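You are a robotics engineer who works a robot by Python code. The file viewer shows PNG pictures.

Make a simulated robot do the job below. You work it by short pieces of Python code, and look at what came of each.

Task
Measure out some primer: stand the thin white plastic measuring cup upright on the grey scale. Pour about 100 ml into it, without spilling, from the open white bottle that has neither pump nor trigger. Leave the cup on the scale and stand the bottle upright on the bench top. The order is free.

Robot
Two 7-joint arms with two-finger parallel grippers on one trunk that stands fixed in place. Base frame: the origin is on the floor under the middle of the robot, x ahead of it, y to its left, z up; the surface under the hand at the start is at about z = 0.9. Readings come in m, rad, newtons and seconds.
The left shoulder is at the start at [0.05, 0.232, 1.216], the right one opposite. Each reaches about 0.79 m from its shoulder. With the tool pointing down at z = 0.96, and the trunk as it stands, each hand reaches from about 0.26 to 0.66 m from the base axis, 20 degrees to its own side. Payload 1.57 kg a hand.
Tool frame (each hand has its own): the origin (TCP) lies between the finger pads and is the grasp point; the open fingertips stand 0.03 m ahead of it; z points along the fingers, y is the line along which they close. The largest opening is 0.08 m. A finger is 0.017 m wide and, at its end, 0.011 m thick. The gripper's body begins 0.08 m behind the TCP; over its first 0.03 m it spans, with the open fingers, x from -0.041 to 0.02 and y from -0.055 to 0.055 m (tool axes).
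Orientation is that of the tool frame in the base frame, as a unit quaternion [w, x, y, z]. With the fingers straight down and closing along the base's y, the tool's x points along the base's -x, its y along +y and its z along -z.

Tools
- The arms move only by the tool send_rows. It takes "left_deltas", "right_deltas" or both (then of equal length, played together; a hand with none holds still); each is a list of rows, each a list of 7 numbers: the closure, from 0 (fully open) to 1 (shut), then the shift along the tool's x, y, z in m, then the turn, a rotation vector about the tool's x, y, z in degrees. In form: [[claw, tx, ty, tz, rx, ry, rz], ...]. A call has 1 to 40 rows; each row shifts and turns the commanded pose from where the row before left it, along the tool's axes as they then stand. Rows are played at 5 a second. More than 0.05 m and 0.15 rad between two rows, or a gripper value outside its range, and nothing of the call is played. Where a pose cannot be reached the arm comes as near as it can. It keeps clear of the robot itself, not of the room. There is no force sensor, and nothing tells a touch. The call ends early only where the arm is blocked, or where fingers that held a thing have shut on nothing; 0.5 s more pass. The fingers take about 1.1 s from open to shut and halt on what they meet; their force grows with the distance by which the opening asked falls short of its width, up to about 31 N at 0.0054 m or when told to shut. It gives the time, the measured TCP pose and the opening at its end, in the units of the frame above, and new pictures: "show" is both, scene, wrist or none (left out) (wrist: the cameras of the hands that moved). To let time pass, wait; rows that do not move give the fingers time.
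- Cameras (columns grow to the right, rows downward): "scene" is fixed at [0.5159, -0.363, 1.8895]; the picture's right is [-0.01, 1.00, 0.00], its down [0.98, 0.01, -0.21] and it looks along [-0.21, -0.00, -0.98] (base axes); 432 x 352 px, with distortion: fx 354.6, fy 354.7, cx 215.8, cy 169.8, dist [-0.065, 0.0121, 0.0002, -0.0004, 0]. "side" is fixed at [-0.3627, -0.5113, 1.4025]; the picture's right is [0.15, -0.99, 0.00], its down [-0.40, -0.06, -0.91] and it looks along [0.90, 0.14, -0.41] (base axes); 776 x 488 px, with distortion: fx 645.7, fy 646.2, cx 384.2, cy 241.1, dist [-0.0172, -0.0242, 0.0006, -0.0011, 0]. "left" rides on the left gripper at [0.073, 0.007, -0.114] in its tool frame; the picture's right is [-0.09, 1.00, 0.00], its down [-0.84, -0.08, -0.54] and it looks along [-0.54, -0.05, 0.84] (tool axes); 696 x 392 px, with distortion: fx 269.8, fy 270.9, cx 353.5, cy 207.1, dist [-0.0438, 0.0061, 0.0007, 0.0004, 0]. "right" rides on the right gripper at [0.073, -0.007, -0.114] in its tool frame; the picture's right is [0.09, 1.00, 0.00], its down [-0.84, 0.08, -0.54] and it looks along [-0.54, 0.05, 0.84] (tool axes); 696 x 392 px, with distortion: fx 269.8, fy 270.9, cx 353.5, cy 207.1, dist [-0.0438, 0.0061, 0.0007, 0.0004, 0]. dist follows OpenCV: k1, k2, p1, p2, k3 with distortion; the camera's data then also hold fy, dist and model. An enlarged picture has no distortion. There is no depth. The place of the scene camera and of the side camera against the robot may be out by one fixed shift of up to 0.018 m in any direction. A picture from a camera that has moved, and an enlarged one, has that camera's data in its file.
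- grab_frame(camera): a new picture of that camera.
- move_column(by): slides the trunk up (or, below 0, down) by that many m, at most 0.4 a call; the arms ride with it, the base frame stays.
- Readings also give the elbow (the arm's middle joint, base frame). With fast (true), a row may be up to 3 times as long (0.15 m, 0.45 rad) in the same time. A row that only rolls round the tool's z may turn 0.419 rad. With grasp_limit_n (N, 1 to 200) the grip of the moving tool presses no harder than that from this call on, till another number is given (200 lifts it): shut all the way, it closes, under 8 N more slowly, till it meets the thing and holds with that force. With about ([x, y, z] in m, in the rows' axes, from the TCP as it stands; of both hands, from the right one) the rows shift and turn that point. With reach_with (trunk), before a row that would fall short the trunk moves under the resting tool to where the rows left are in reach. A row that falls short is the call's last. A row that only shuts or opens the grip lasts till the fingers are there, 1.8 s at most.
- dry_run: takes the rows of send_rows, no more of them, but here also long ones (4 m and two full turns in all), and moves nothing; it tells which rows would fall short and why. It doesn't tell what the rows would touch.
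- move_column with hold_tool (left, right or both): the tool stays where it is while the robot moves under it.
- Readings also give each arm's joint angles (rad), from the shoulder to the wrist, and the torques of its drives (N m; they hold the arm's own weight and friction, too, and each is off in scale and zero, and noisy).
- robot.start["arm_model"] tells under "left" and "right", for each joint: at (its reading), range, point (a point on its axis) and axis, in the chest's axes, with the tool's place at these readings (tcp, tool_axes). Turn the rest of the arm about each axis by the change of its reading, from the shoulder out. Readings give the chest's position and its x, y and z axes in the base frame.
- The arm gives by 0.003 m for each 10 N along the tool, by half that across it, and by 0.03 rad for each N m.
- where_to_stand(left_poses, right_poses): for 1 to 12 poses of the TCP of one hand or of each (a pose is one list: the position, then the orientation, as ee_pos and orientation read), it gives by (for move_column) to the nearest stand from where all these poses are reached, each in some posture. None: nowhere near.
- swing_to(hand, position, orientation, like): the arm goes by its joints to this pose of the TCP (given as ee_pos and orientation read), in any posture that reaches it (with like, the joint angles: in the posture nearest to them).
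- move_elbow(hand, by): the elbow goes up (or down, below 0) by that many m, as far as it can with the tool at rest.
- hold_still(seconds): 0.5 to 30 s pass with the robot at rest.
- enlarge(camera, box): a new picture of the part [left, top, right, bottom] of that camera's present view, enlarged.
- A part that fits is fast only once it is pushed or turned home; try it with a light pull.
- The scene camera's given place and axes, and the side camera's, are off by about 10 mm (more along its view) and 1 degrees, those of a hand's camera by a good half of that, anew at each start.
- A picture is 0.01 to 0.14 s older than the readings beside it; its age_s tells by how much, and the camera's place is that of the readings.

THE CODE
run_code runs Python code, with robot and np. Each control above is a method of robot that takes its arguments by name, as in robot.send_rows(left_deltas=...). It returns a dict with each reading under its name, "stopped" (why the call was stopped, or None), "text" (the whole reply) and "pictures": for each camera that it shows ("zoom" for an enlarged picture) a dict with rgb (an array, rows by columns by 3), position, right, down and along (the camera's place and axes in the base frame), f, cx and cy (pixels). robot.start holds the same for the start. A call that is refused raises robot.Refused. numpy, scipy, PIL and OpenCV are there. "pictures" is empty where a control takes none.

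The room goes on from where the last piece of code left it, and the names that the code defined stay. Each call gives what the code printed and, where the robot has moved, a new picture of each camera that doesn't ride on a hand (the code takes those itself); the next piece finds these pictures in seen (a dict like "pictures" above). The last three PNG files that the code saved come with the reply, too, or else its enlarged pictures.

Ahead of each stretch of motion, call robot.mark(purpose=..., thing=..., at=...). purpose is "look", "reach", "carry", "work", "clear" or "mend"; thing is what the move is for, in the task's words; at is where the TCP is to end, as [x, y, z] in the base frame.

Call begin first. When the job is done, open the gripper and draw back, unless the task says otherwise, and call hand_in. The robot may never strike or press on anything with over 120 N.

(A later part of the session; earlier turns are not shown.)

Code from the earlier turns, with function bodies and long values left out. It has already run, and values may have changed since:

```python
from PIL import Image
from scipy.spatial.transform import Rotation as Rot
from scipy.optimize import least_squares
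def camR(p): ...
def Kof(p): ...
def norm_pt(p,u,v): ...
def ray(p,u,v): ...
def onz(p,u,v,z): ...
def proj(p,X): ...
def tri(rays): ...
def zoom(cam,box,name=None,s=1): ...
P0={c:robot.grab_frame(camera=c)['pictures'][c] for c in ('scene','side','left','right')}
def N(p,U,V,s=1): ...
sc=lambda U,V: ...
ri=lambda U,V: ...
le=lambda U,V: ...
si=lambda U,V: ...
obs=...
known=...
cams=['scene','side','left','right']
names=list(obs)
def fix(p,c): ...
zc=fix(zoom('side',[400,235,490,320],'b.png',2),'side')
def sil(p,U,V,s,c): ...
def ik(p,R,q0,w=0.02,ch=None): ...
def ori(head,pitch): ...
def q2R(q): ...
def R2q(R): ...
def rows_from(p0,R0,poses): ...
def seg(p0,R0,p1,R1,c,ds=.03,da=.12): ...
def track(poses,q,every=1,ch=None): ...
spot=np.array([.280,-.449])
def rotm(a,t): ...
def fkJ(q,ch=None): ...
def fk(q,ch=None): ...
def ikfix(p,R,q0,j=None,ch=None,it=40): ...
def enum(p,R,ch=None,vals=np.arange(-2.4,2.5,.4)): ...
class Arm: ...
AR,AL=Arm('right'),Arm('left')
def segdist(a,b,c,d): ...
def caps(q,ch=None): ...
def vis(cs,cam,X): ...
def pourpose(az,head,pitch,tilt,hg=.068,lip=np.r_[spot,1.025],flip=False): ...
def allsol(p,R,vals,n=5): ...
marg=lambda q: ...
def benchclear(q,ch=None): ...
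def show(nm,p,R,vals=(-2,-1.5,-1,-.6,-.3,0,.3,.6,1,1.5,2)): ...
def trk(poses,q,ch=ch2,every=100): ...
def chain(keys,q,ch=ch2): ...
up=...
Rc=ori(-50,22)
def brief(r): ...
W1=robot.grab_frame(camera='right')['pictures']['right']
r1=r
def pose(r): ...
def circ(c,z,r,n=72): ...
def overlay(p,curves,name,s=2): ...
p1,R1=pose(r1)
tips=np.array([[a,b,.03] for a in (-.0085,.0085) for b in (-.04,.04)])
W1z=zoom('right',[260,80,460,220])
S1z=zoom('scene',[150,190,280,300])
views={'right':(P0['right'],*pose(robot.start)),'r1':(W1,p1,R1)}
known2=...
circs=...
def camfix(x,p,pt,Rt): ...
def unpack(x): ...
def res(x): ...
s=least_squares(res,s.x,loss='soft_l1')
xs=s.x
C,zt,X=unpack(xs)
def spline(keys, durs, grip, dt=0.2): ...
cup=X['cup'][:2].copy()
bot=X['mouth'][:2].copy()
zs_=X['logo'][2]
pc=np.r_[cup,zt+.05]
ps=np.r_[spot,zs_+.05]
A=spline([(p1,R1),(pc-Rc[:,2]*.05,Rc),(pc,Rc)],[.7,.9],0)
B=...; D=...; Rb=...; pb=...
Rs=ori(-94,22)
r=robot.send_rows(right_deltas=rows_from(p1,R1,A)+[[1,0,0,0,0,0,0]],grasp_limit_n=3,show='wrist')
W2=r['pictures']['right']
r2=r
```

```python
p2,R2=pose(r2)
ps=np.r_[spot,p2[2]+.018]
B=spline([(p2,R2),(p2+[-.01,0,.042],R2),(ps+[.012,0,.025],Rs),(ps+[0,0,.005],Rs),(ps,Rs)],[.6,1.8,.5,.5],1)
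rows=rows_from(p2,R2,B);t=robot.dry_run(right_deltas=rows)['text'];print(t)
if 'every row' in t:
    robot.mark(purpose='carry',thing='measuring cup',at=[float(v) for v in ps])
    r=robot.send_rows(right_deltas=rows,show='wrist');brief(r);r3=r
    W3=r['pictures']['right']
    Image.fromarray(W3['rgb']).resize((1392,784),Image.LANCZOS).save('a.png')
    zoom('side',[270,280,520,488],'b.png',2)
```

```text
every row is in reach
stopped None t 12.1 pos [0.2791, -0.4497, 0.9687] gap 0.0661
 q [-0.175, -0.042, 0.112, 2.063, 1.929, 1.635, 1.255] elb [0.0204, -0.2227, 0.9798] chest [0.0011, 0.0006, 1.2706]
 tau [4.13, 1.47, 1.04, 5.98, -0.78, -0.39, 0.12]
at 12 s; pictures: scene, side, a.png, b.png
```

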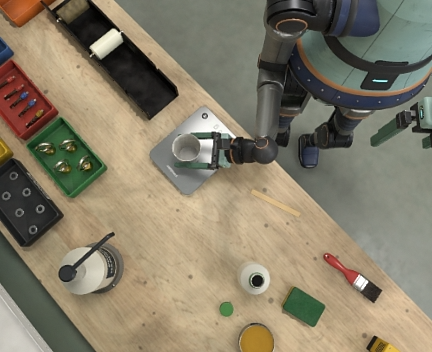

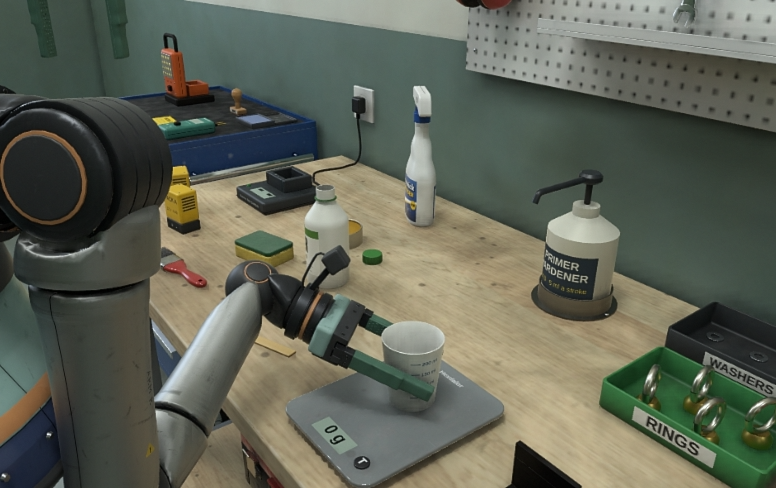

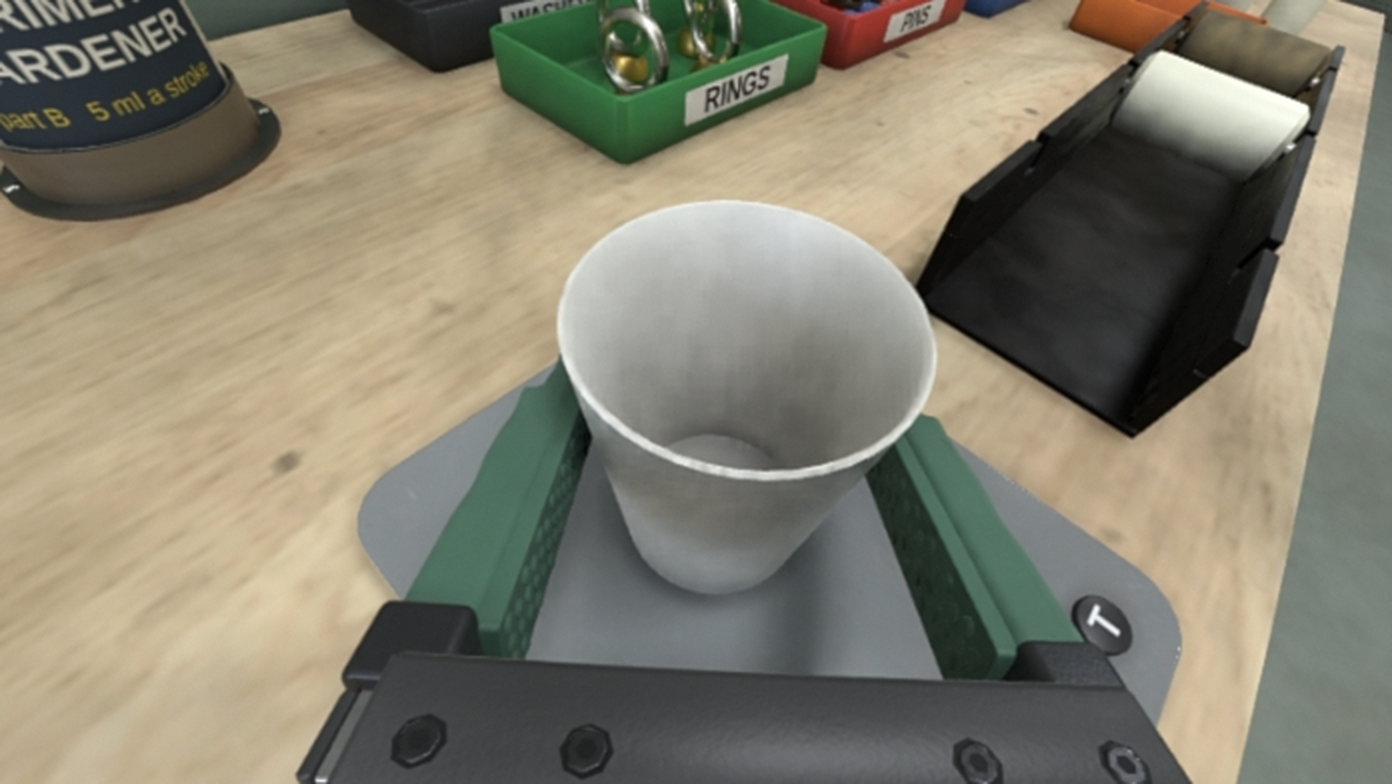

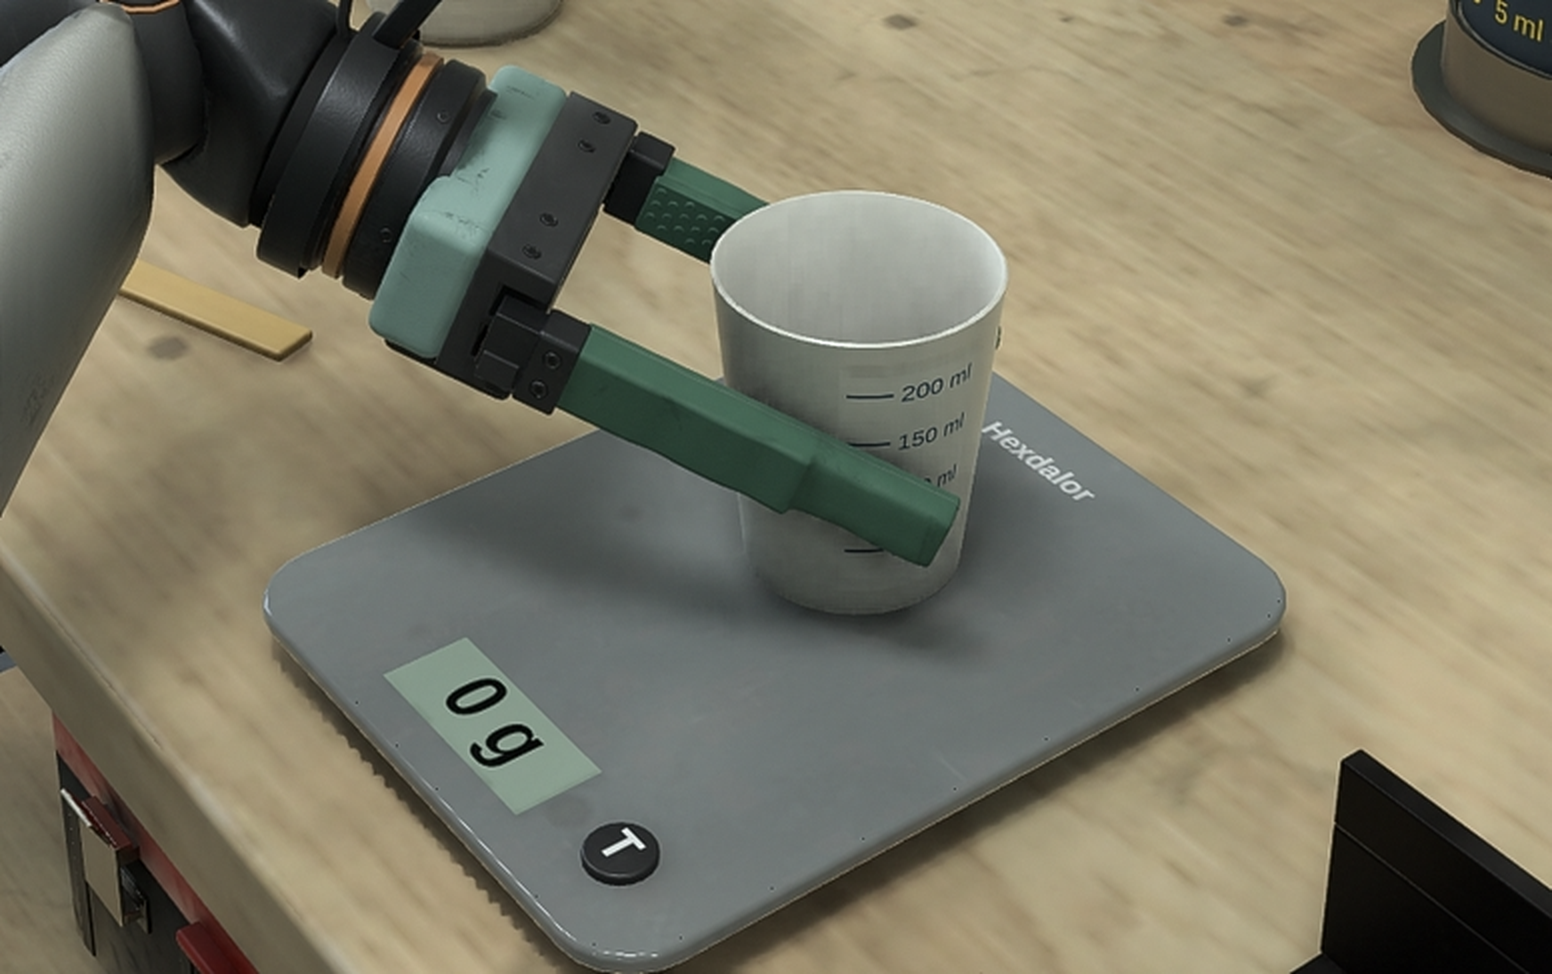

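```python
p3,R3=pose(r3);print(p3-ps,np.degrees(Rot.from_matrix(R3@Rs.T).as_rotvec()))
for rr in (r1,r2,r3): print(AR.fkJ(np.array(rr['right_joint angles']),np.array(rr['chest position']))[0]-rr['right_ee_pos'])
za=fix(zoom('side',[350,310,480,420]),'side');zb=fix(zoom('scene',[145,100,245,200]),'scene')
cvs=[circ(spot,X['cup'][2]+.018,.0368),circ(spot,zt+.018,.0274)]
overlay(za,cvs,'a.png');overlay(zb,cvs,'b.png',3)
zz=zoom('right',[160,170,620,392],'c.png',2)
```

```text
[-0.0009 -0.0007  0.0028] [-0.0241  0.2272  0.1341]
[ 0.0011  0.0009 -0.0005]
[ 0.0019 -0.0002  0.0012]
[ 0.0024 -0.0002 -0.0008]
at 12 s; pictures: a.png, b.png, c.png
```

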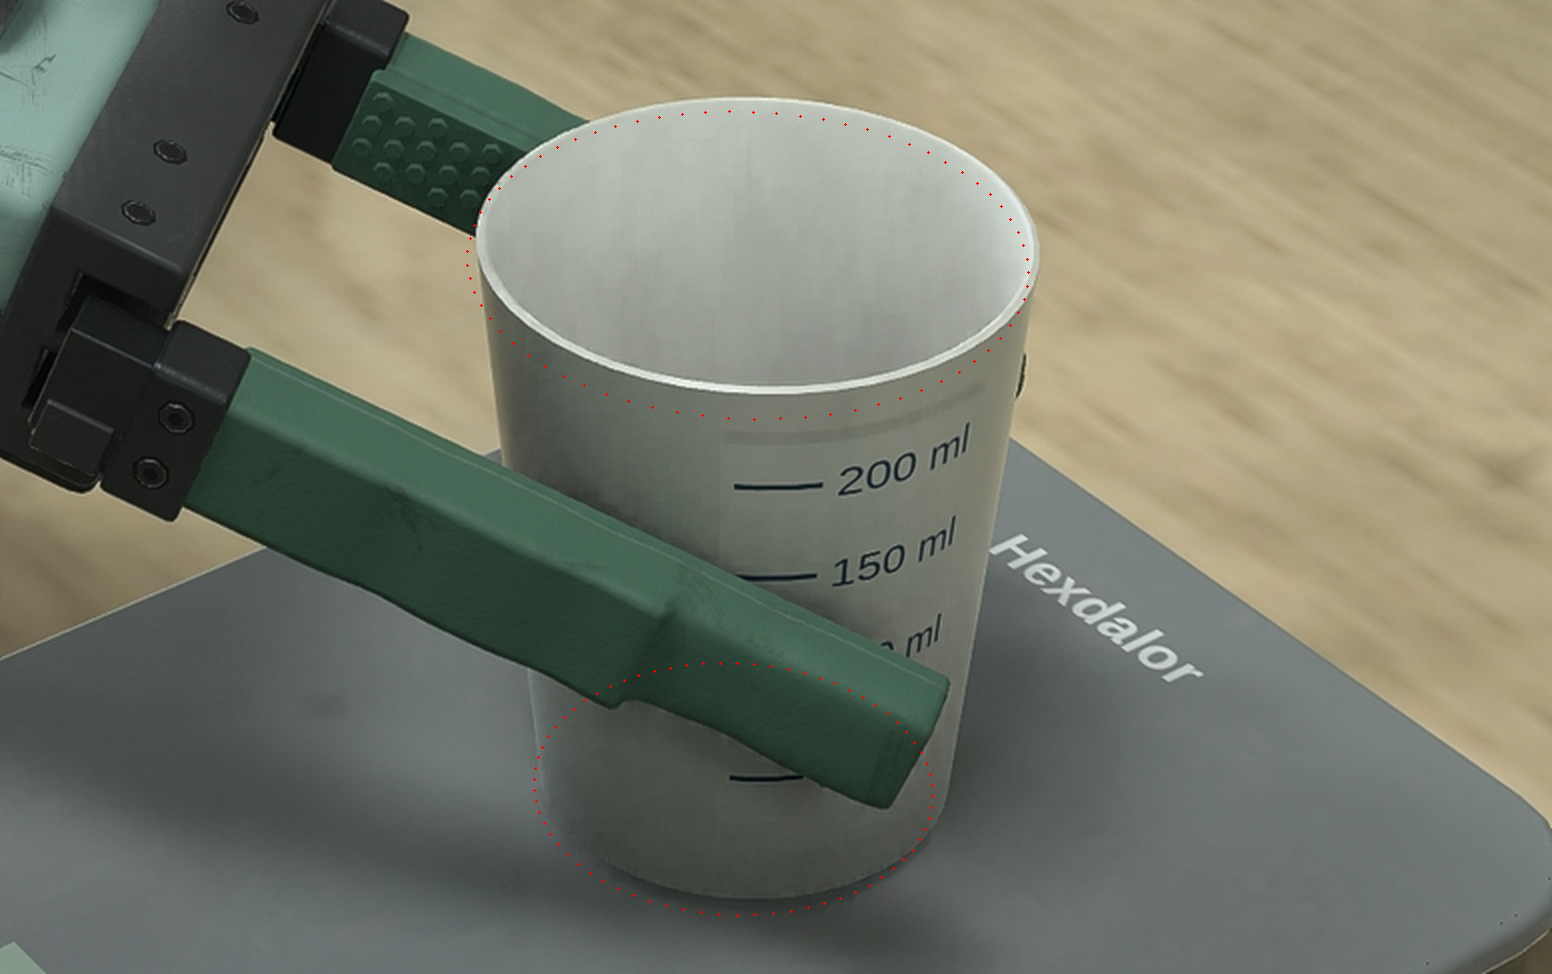

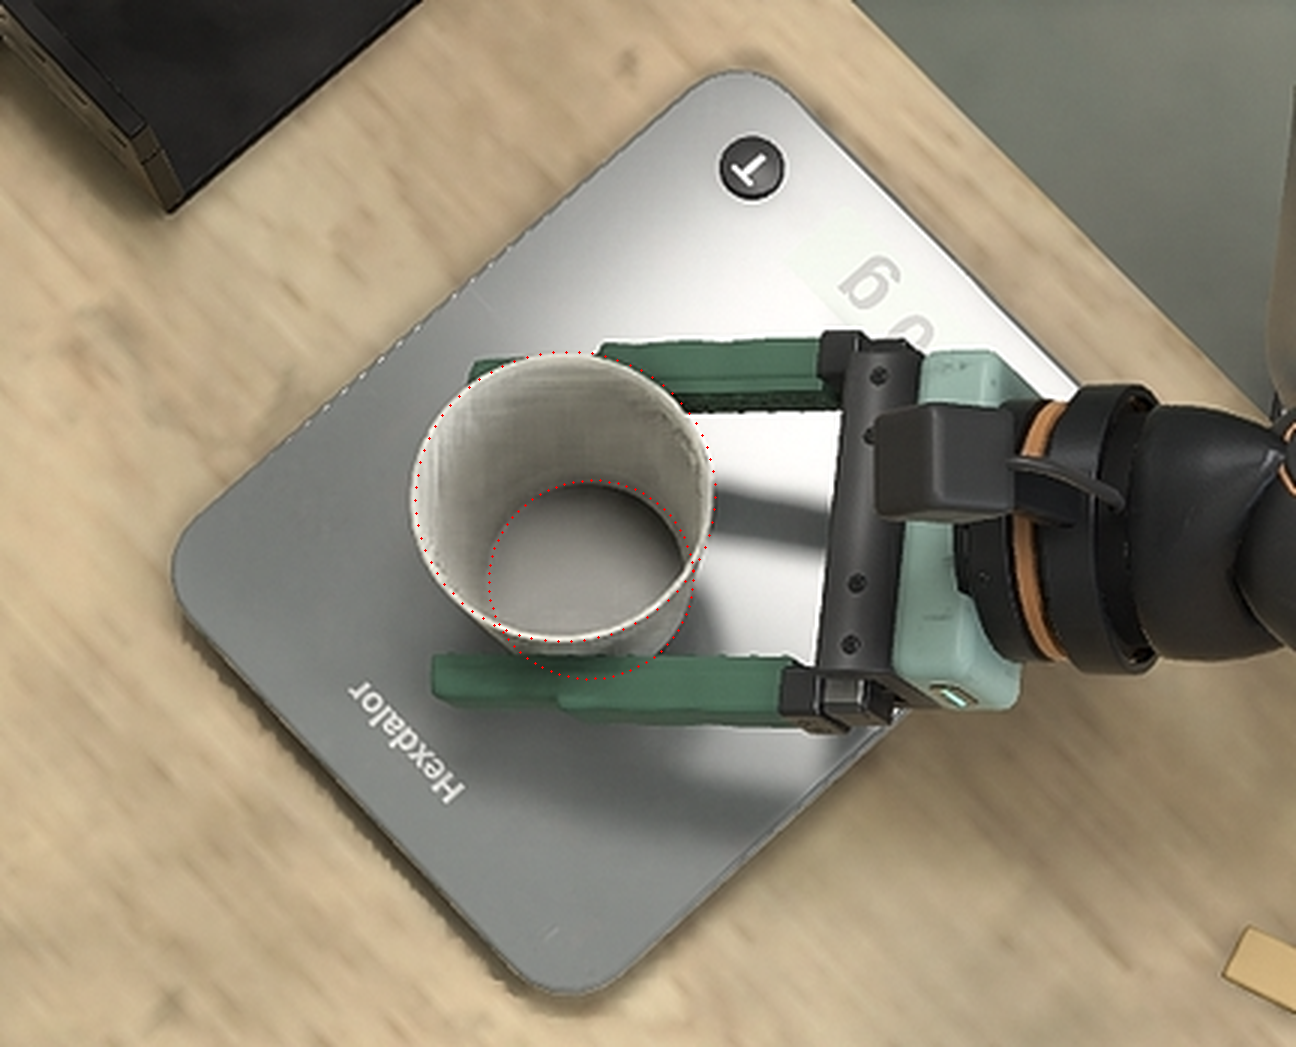

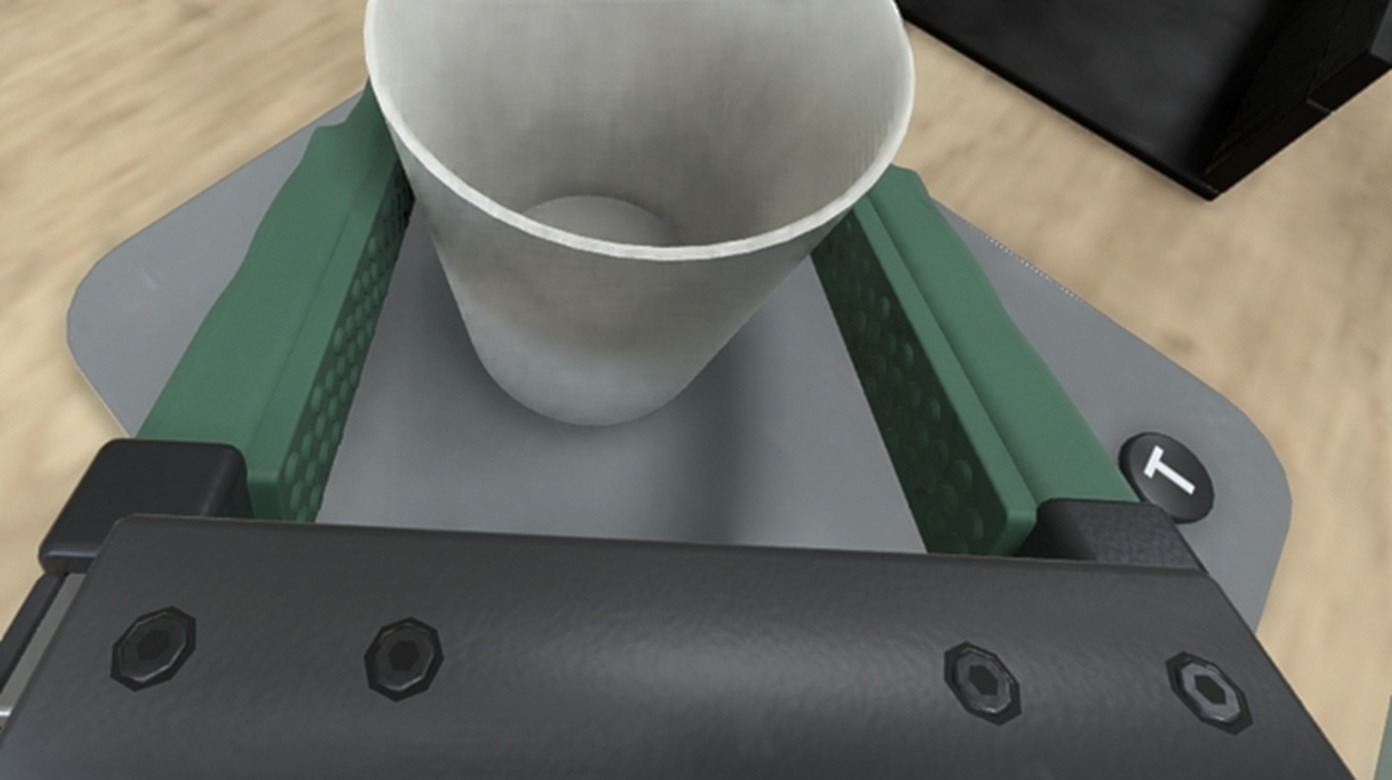

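```python
robot.mark(purpose='carry',thing='measuring cup',at=[float(v) for v in p3-up*.0027])
r=robot.send_rows(right_deltas=rows_from(p3,R3,[(p3-up*.0016,R3,1),(p3-up*.0027,R3,1)]));brief(r);r4=r
zz=zoom('side',[270,280,520,488],'b.png',1)
```

```text
stopped None t 12.7 pos [0.2807, -0.4513, 0.9657] gap 0.0665
 q [-0.176, -0.042, 0.112, 2.054, 1.927, 1.632, 1.265] elb [0.0204, -0.2227, 0.9798] chest [0.0009, 0.0009, 1.2707]
 tau [2.69, 0.58, 0.82, 4.69, -0.24, -0.4, 0.19]
at 13 s; pictures: scene, side, b.png
```

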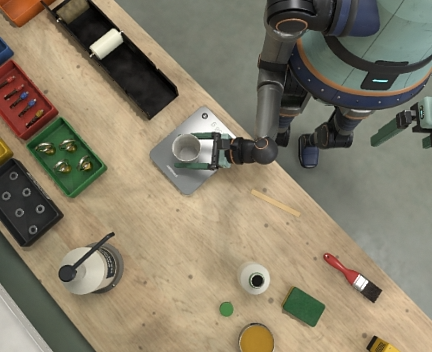

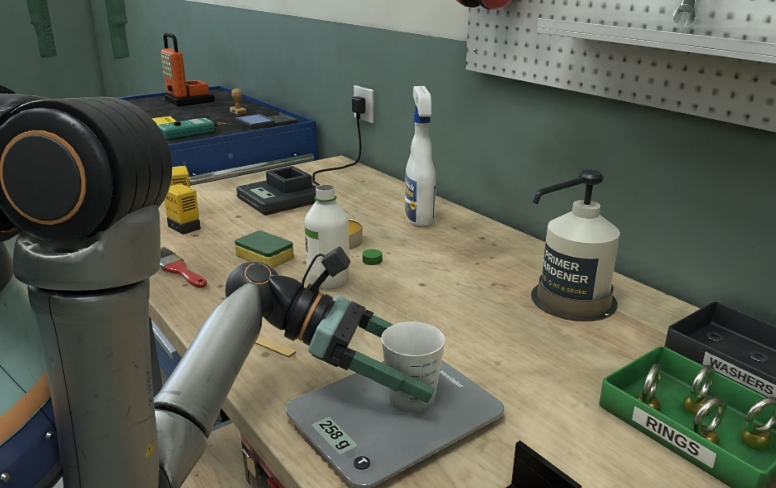

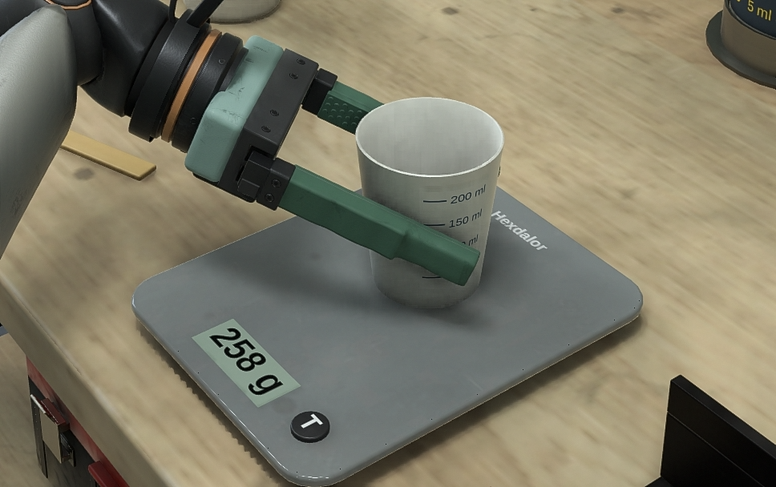

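```python
p4,R4=pose(r4);p4=(p4+p3-up*.0027)/2
spot=np.array([.280,-.4505])
Rb=ori(-32,18);hg=.064;pb=np.r_[bot,.899+hg];preb=pb-Rb[:,2]*.10
back=-R4[:,2]
D=spline([(p4,R4),(p4+back*.075+up*.012,R4),(np.array([.36,-.315,1.015]),ori(-75,21)),(preb,Rb)],[1.0,.8,1.4],0)
fing=np.array([[x,y,z] for x in (-.01,.01) for y in (-.052,-.04,.04,.052) for z in np.linspace(-.08,.03,23)])
def clr(p,R,c,z0,z1,r0,r1_):
    P=p+fing@R.T;h=np.clip(P[:,2],z0,z1);rad=r0+(r1_-r0)*(h-z0)/(z1-z0)
    return np.hypot(np.maximum(0,np.linalg.norm(P[:,:2]-c,axis=1)-rad),P[:,2]-h).min()
print([round(clr(p,R,spot,.917,1.002,.0274,.0368),4) for p,R,c in D]);print([round(clr(p,R,bot,.9,1.07,.036,.036),3) for p,R,c in D])
rows=rows_from(p4,R4,D);print(np.max([np.linalg.norm(x[1:4]) for x in rows]),np.max([np.linalg.norm(x[4:]) for x in rows]))
lipc=np.r_[spot,1.025]
for az,hd in ((165,240),(150,225),(180,255),(165,255)):
    rest=[(pb,Rb,0),(pb+up*.06,Rb,0)]+[(*pourpose(az,hd,18,tl,hg,lipc+up*dz),0) for tl,dz in ((30,.07),(50,.025),(70,0),(85,0),(100,0))]
    print(az,hd,robot.dry_run(right_deltas=rows_from(p4,R4,D+rest))['text'])
```

```text
[np.float64(0.0056), np.float64(0.005), np.float64(0.0043), np.float64(0.0084), np.float64(0.0185), np.float64(0.0255), np.float64(0.0335), np.float64(0.0454), np.float64(0.0634), np.float64(0.0868), np.float64(0.1181), np.float64(0.1542), np.float64(0.1897), np.float64(0.2143), np.float64(0.2272), np.float64(0.2312)]
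[np.float64(0.244), np.float64(0.239), np.float64(0.233), np.float64(0.228), np.float64(0.223), np.float64(0.215), np.float64(0.201), np.float64(0.18), np.float64(0.154), np.float64(0.123), np.float64(0.09), np.float64(0.061), np.float64(0.043), np.float64(0.037), np.float64(0.038), np.float64(0.039)]
0.035042389032399784 8.20416676249729
165 240 every row is in reach
150 225 every row is in reach
180 255 every row is in reach
165 255 every row is in reach
at 13 s; pictures: scene, side
```

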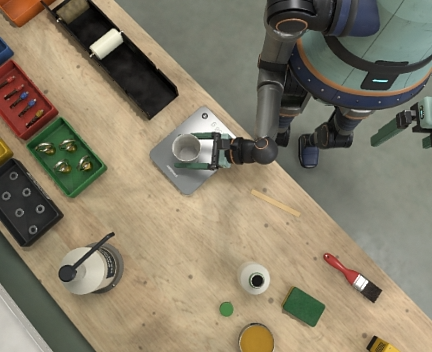

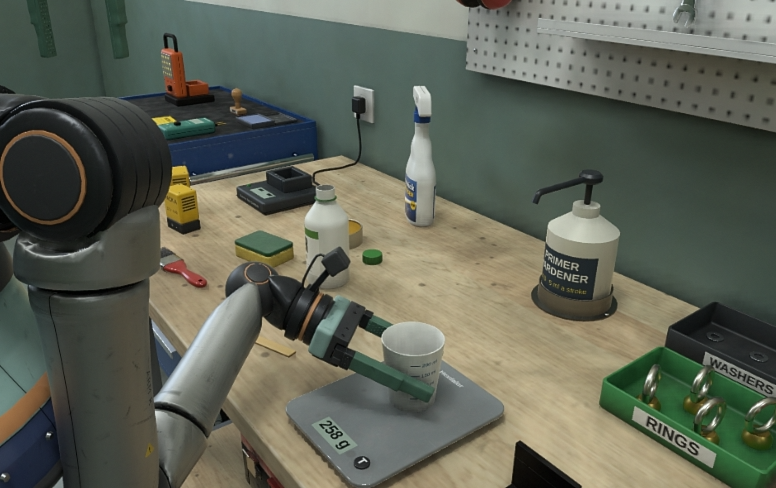

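```python
pr=p4+back*.078+up*.008
D1=spline([(p4,R4),(pr,R4)],[1.0],0)
D2=spline([(pr,R4),(np.array([.37,-.315,1.01]),ori(-73,21)),(preb,Rb)],[1.0,1.4],0)
print(min(clr(p,R,spot,.917,1.002,.0274,.0368) for p,R,c in D2))
rows=rows_from(p4,R4,D1+D2);t=robot.dry_run(right_deltas=rows)['text'];print(t,np.max([np.linalg.norm(x[4:]) for x in rows]))
if 'every row' in t:
    robot.mark(purpose='clear',thing='measuring cup',at=[float(v) for v in pr])
    r=robot.send_rows(right_deltas=[[0,0,0,0,0,0,0]]+rows[:len(D1)]);brief(r)
    robot.mark(purpose='reach',thing='open white bottle',at=[float(v) for v in pb])
    r=robot.send_rows(right_deltas=rows[len(D1):],show='wrist');brief(r);r5=r
    W5=r['pictures']['right'];p5,R5=pose(r5)
    def wfix(p,pt,Rt):
        q=dict(p);q['position'],M=camfix(xs,p,pt,Rt);q['right'],q['down'],q['along']=M.T;return q
    cvs=[circ(bot,zt+.005,.036),circ(bot,zt+.06,.036),circ(bot,zt+.11,.036),circ(bot,zt+.168,.015),p5+tips@R5.T]
    overlay(wfix(W5,p5,R5),cvs,'a.png')
    S5=zoom('scene',[215,215,315,305]);overlay(fix(S5,'scene'),cvs,'b.png',3)
    zz=zoom('side',[270,280,520,488],'c.png',1)
```

```text
0.019298780434205028
every row is in reach 7.8326290547166
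stopped None t 14.6 pos [0.2851, -0.377, 1.0023] gap 0.0798
 q [-0.117, 0.0, -0.183, 2.124, 1.81, 1.936, 1.227] elb [0.035, -0.2296, 0.9728] chest [0.001, 0.0007, 1.2712]
 tau [4.33, 0.95, 1.0, 5.55, -0.68, -0.5, 0.08]
stopped None t 17.4 pos [0.5186, -0.2225, 0.9927] gap 0.0798
 q [0.161, 0.131, -0.513, 1.833, 2.241, 1.279, 1.096] elb [0.113, -0.2625, 0.9838] chest [0.0011, 0.0005, 1.271]
 tau [6.92, 0.07, 1.9, 6.41, -0.65, -0.65, 0.06]
at 17 s; pictures: scene, side, a.png, b.png, c.png
```

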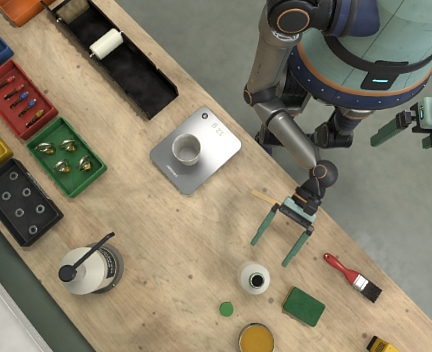

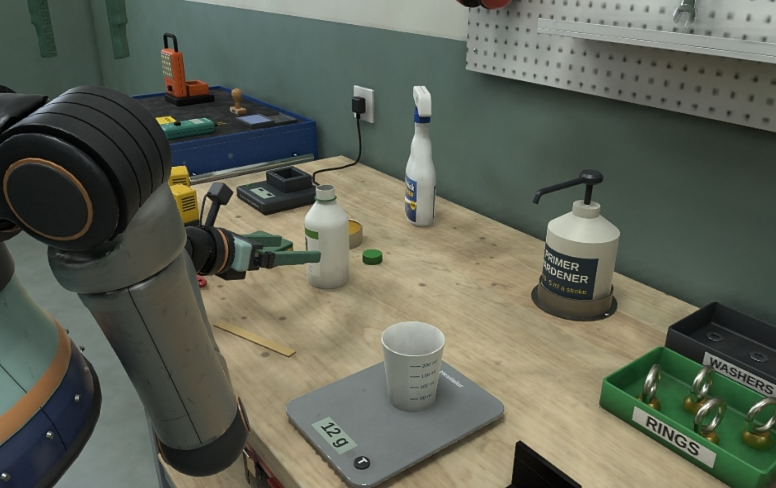

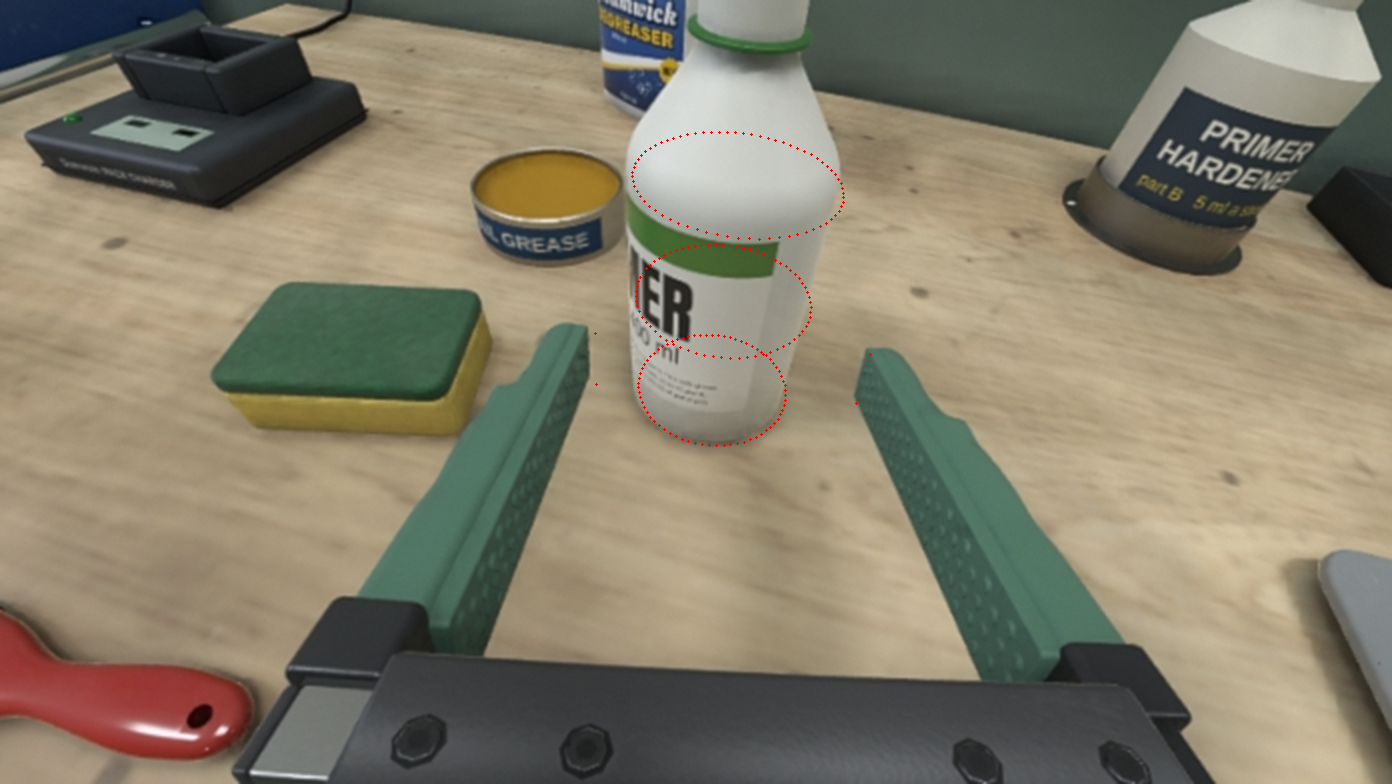

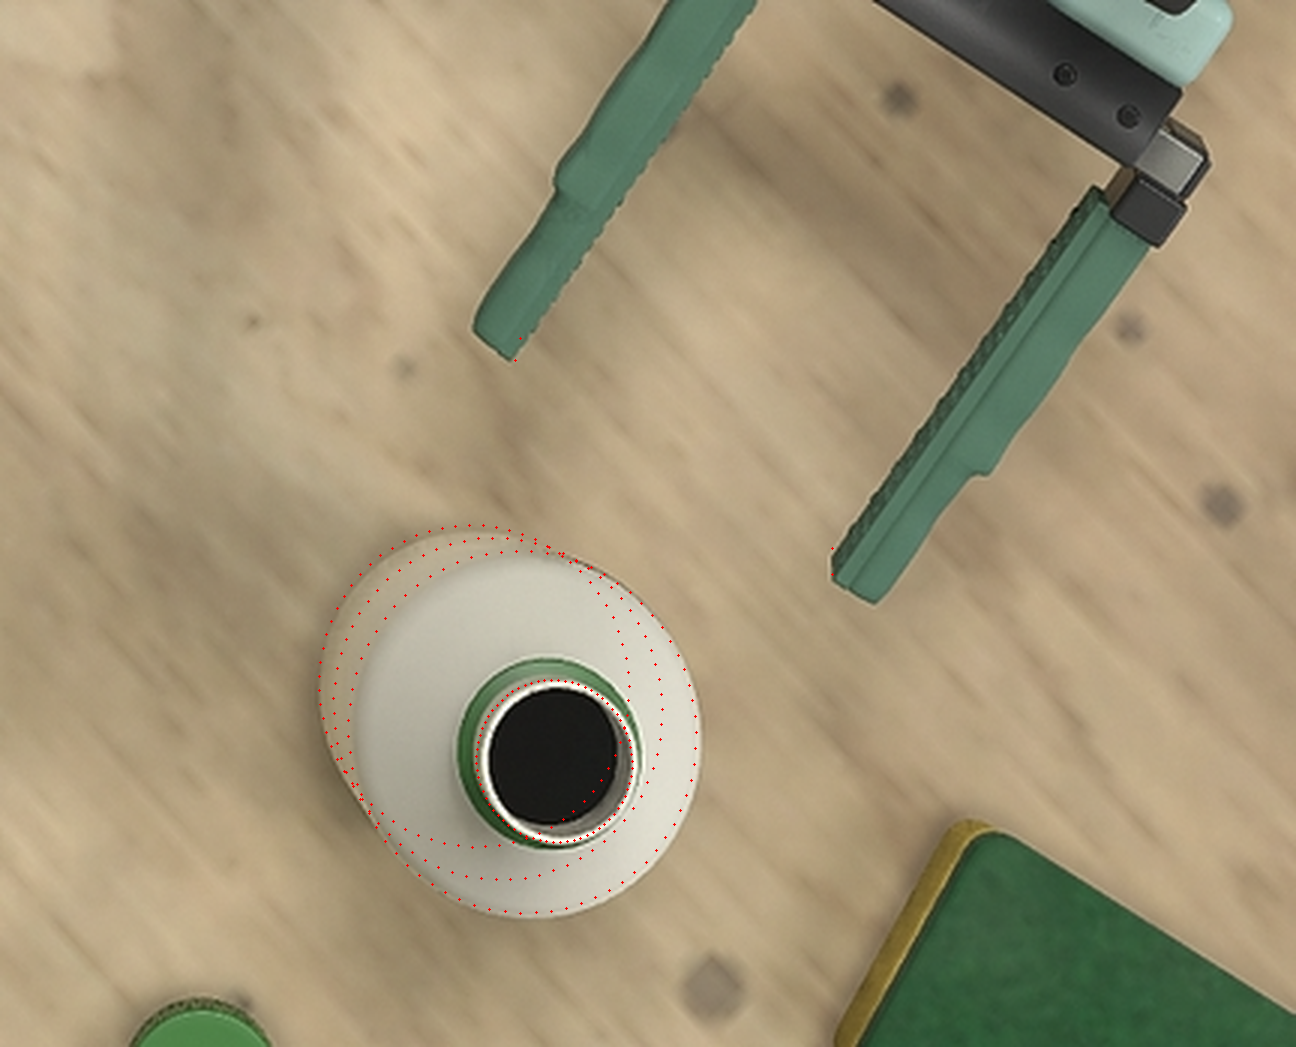

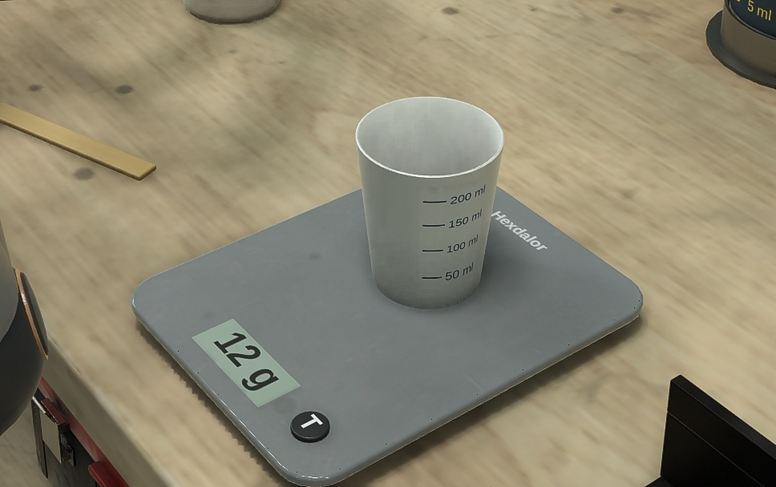

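```python
zz=zoom('right',[300,130,400,220],'a.png',2)
L=robot.grab_frame(camera='left')['pictures']['left'];Image.fromarray(L['rgb']).resize((1392,784),Image.LANCZOS).save('b.png')
u,v=proj(L,np.r_[bot,.96])[0];zz=zoom('left',[int(u-55),int(v-33),int(u+55),int(v+33)])
Image.fromarray(zz['rgb'][::-1,::-1]).resize((1392,784),Image.LANCZOS).save('c.png')
print(R5.T@(np.r_[bot,pb[2]]-p5))
```

```text
[0.0013 0.0001 0.099 ]
at 17 s; pictures: a.png, b.png, c.png
```

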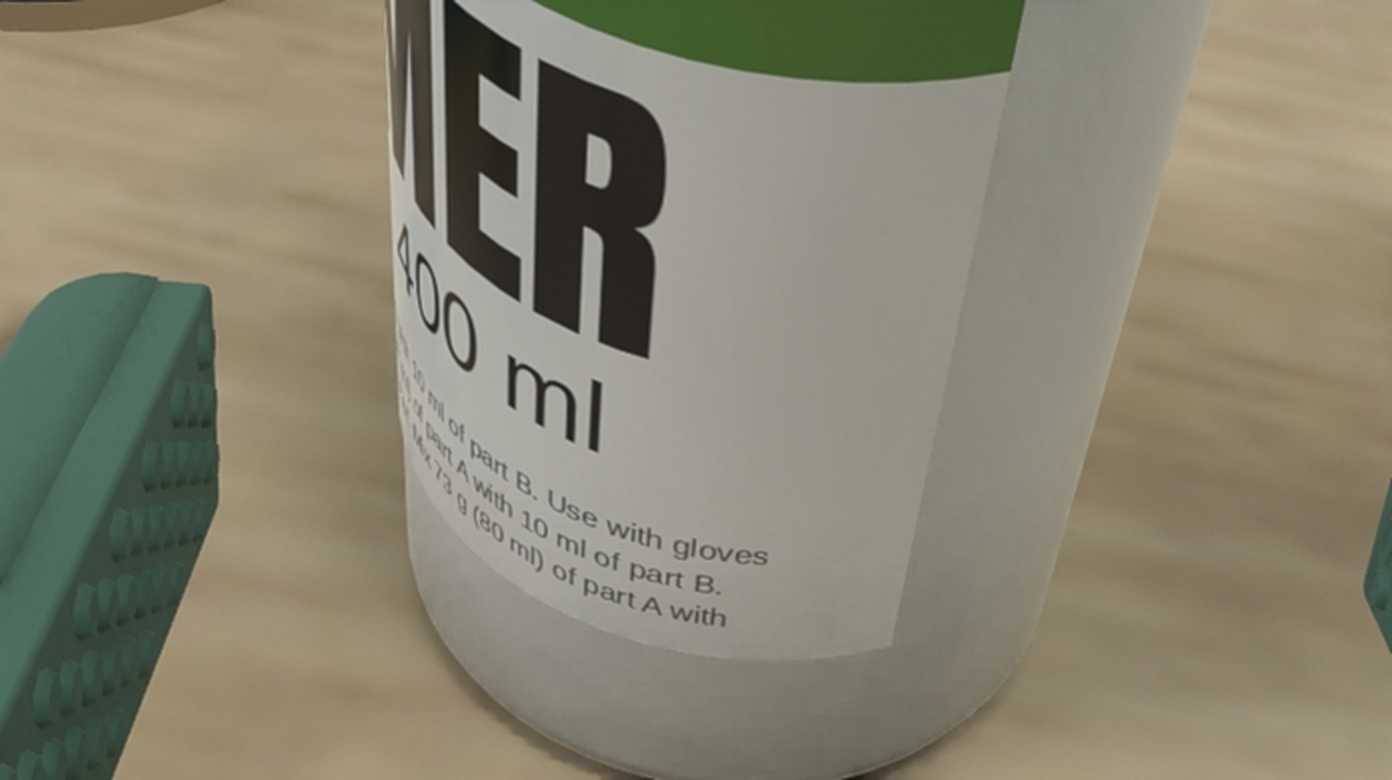

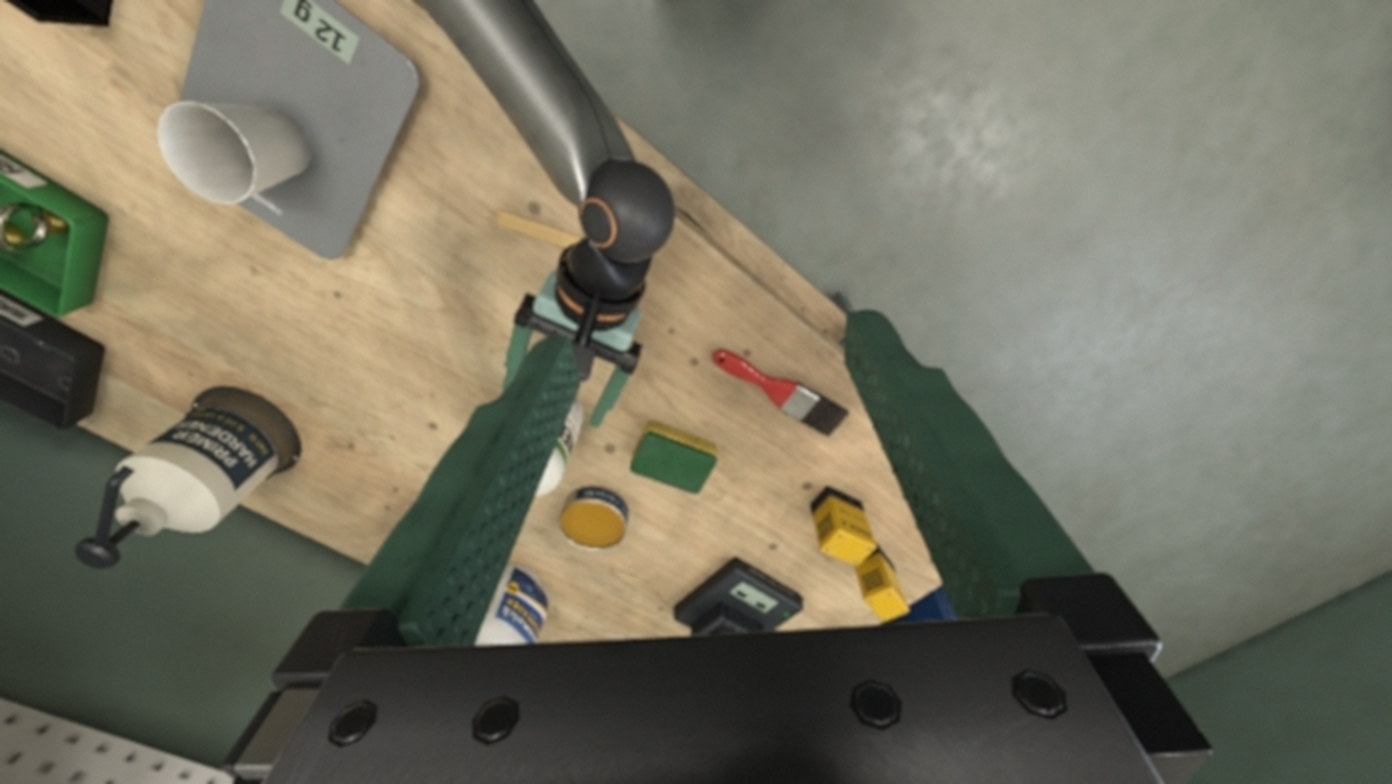

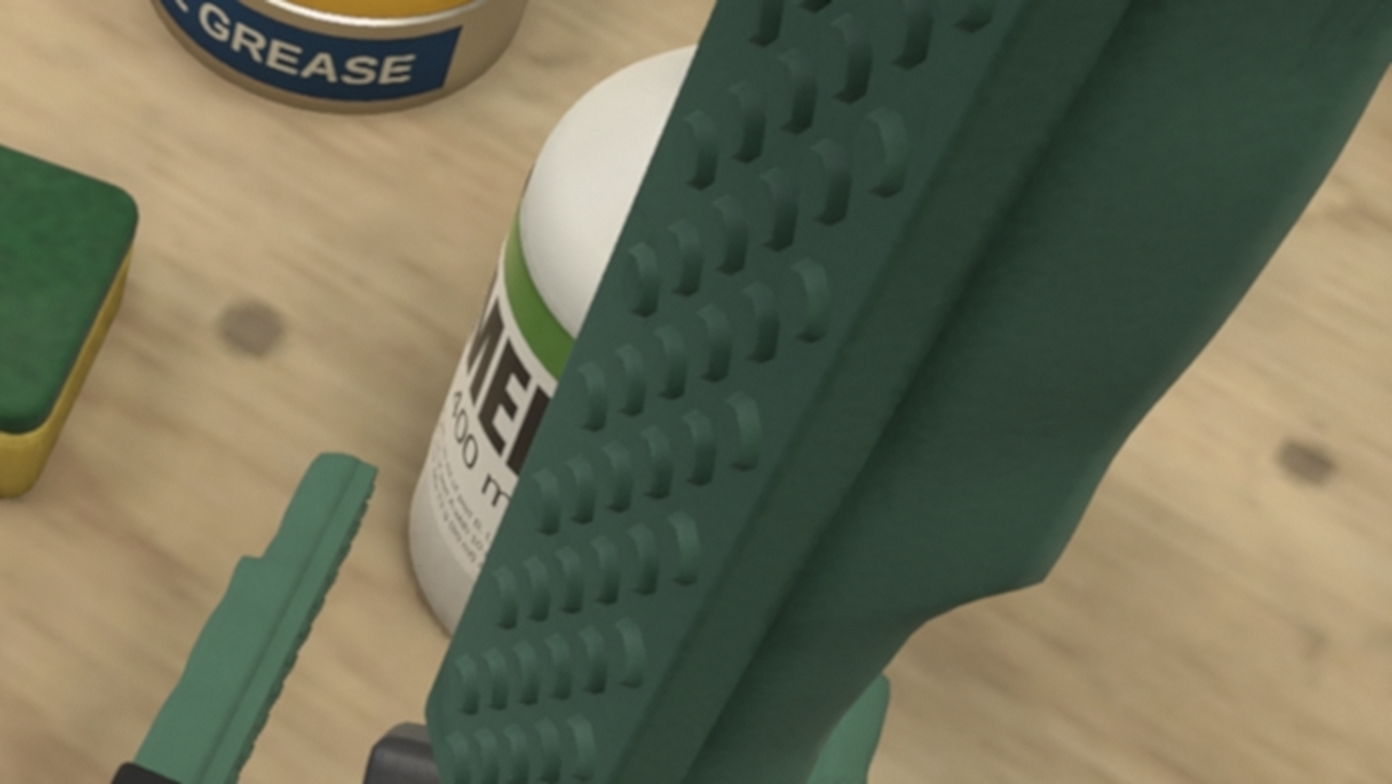

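```python
E=spline([(p5,R5),(pb,Rb)],[1.6],0)
robot.mark(purpose='reach',thing='open white bottle',at=[float(v) for v in pb])
r=robot.send_rows(right_deltas=rows_from(p5,R5,E)+[[1,0,0,0,0,0,0]],grasp_limit_n=20,show='wrist');brief(r);r6=r
W6=r['pictures']['right'];p6,R6=pose(r6)
cvs=[circ(bot,zt+.005,.036),circ(bot,zt+.11,.036),circ(bot,zt+.1688,.015),p6+tips@R6.T]
overlay(wfix(W6,p6,R6),cvs,'a.png')
zz=zoom('right',[300,250,400,320],'b.png',2)
S6=zoom('scene',[215,225,315,315]);overlay(fix(S6,'scene'),cvs,'c.png',2)
```

```text
stopped None t 20.1 pos [0.599, -0.273, 0.9627] gap 0.0693
 q [0.344, 0.169, -0.424, 1.478, 2.321, 1.059, 1.199] elb [0.1675, -0.273, 1.0019] chest [0.001, 0.0006, 1.2709]
 tau [10.54, 0.56, 2.92, 6.01, -0.68, -0.42, 0.09]
at 20 s; pictures: scene, side, a.png, b.png, c.png
```

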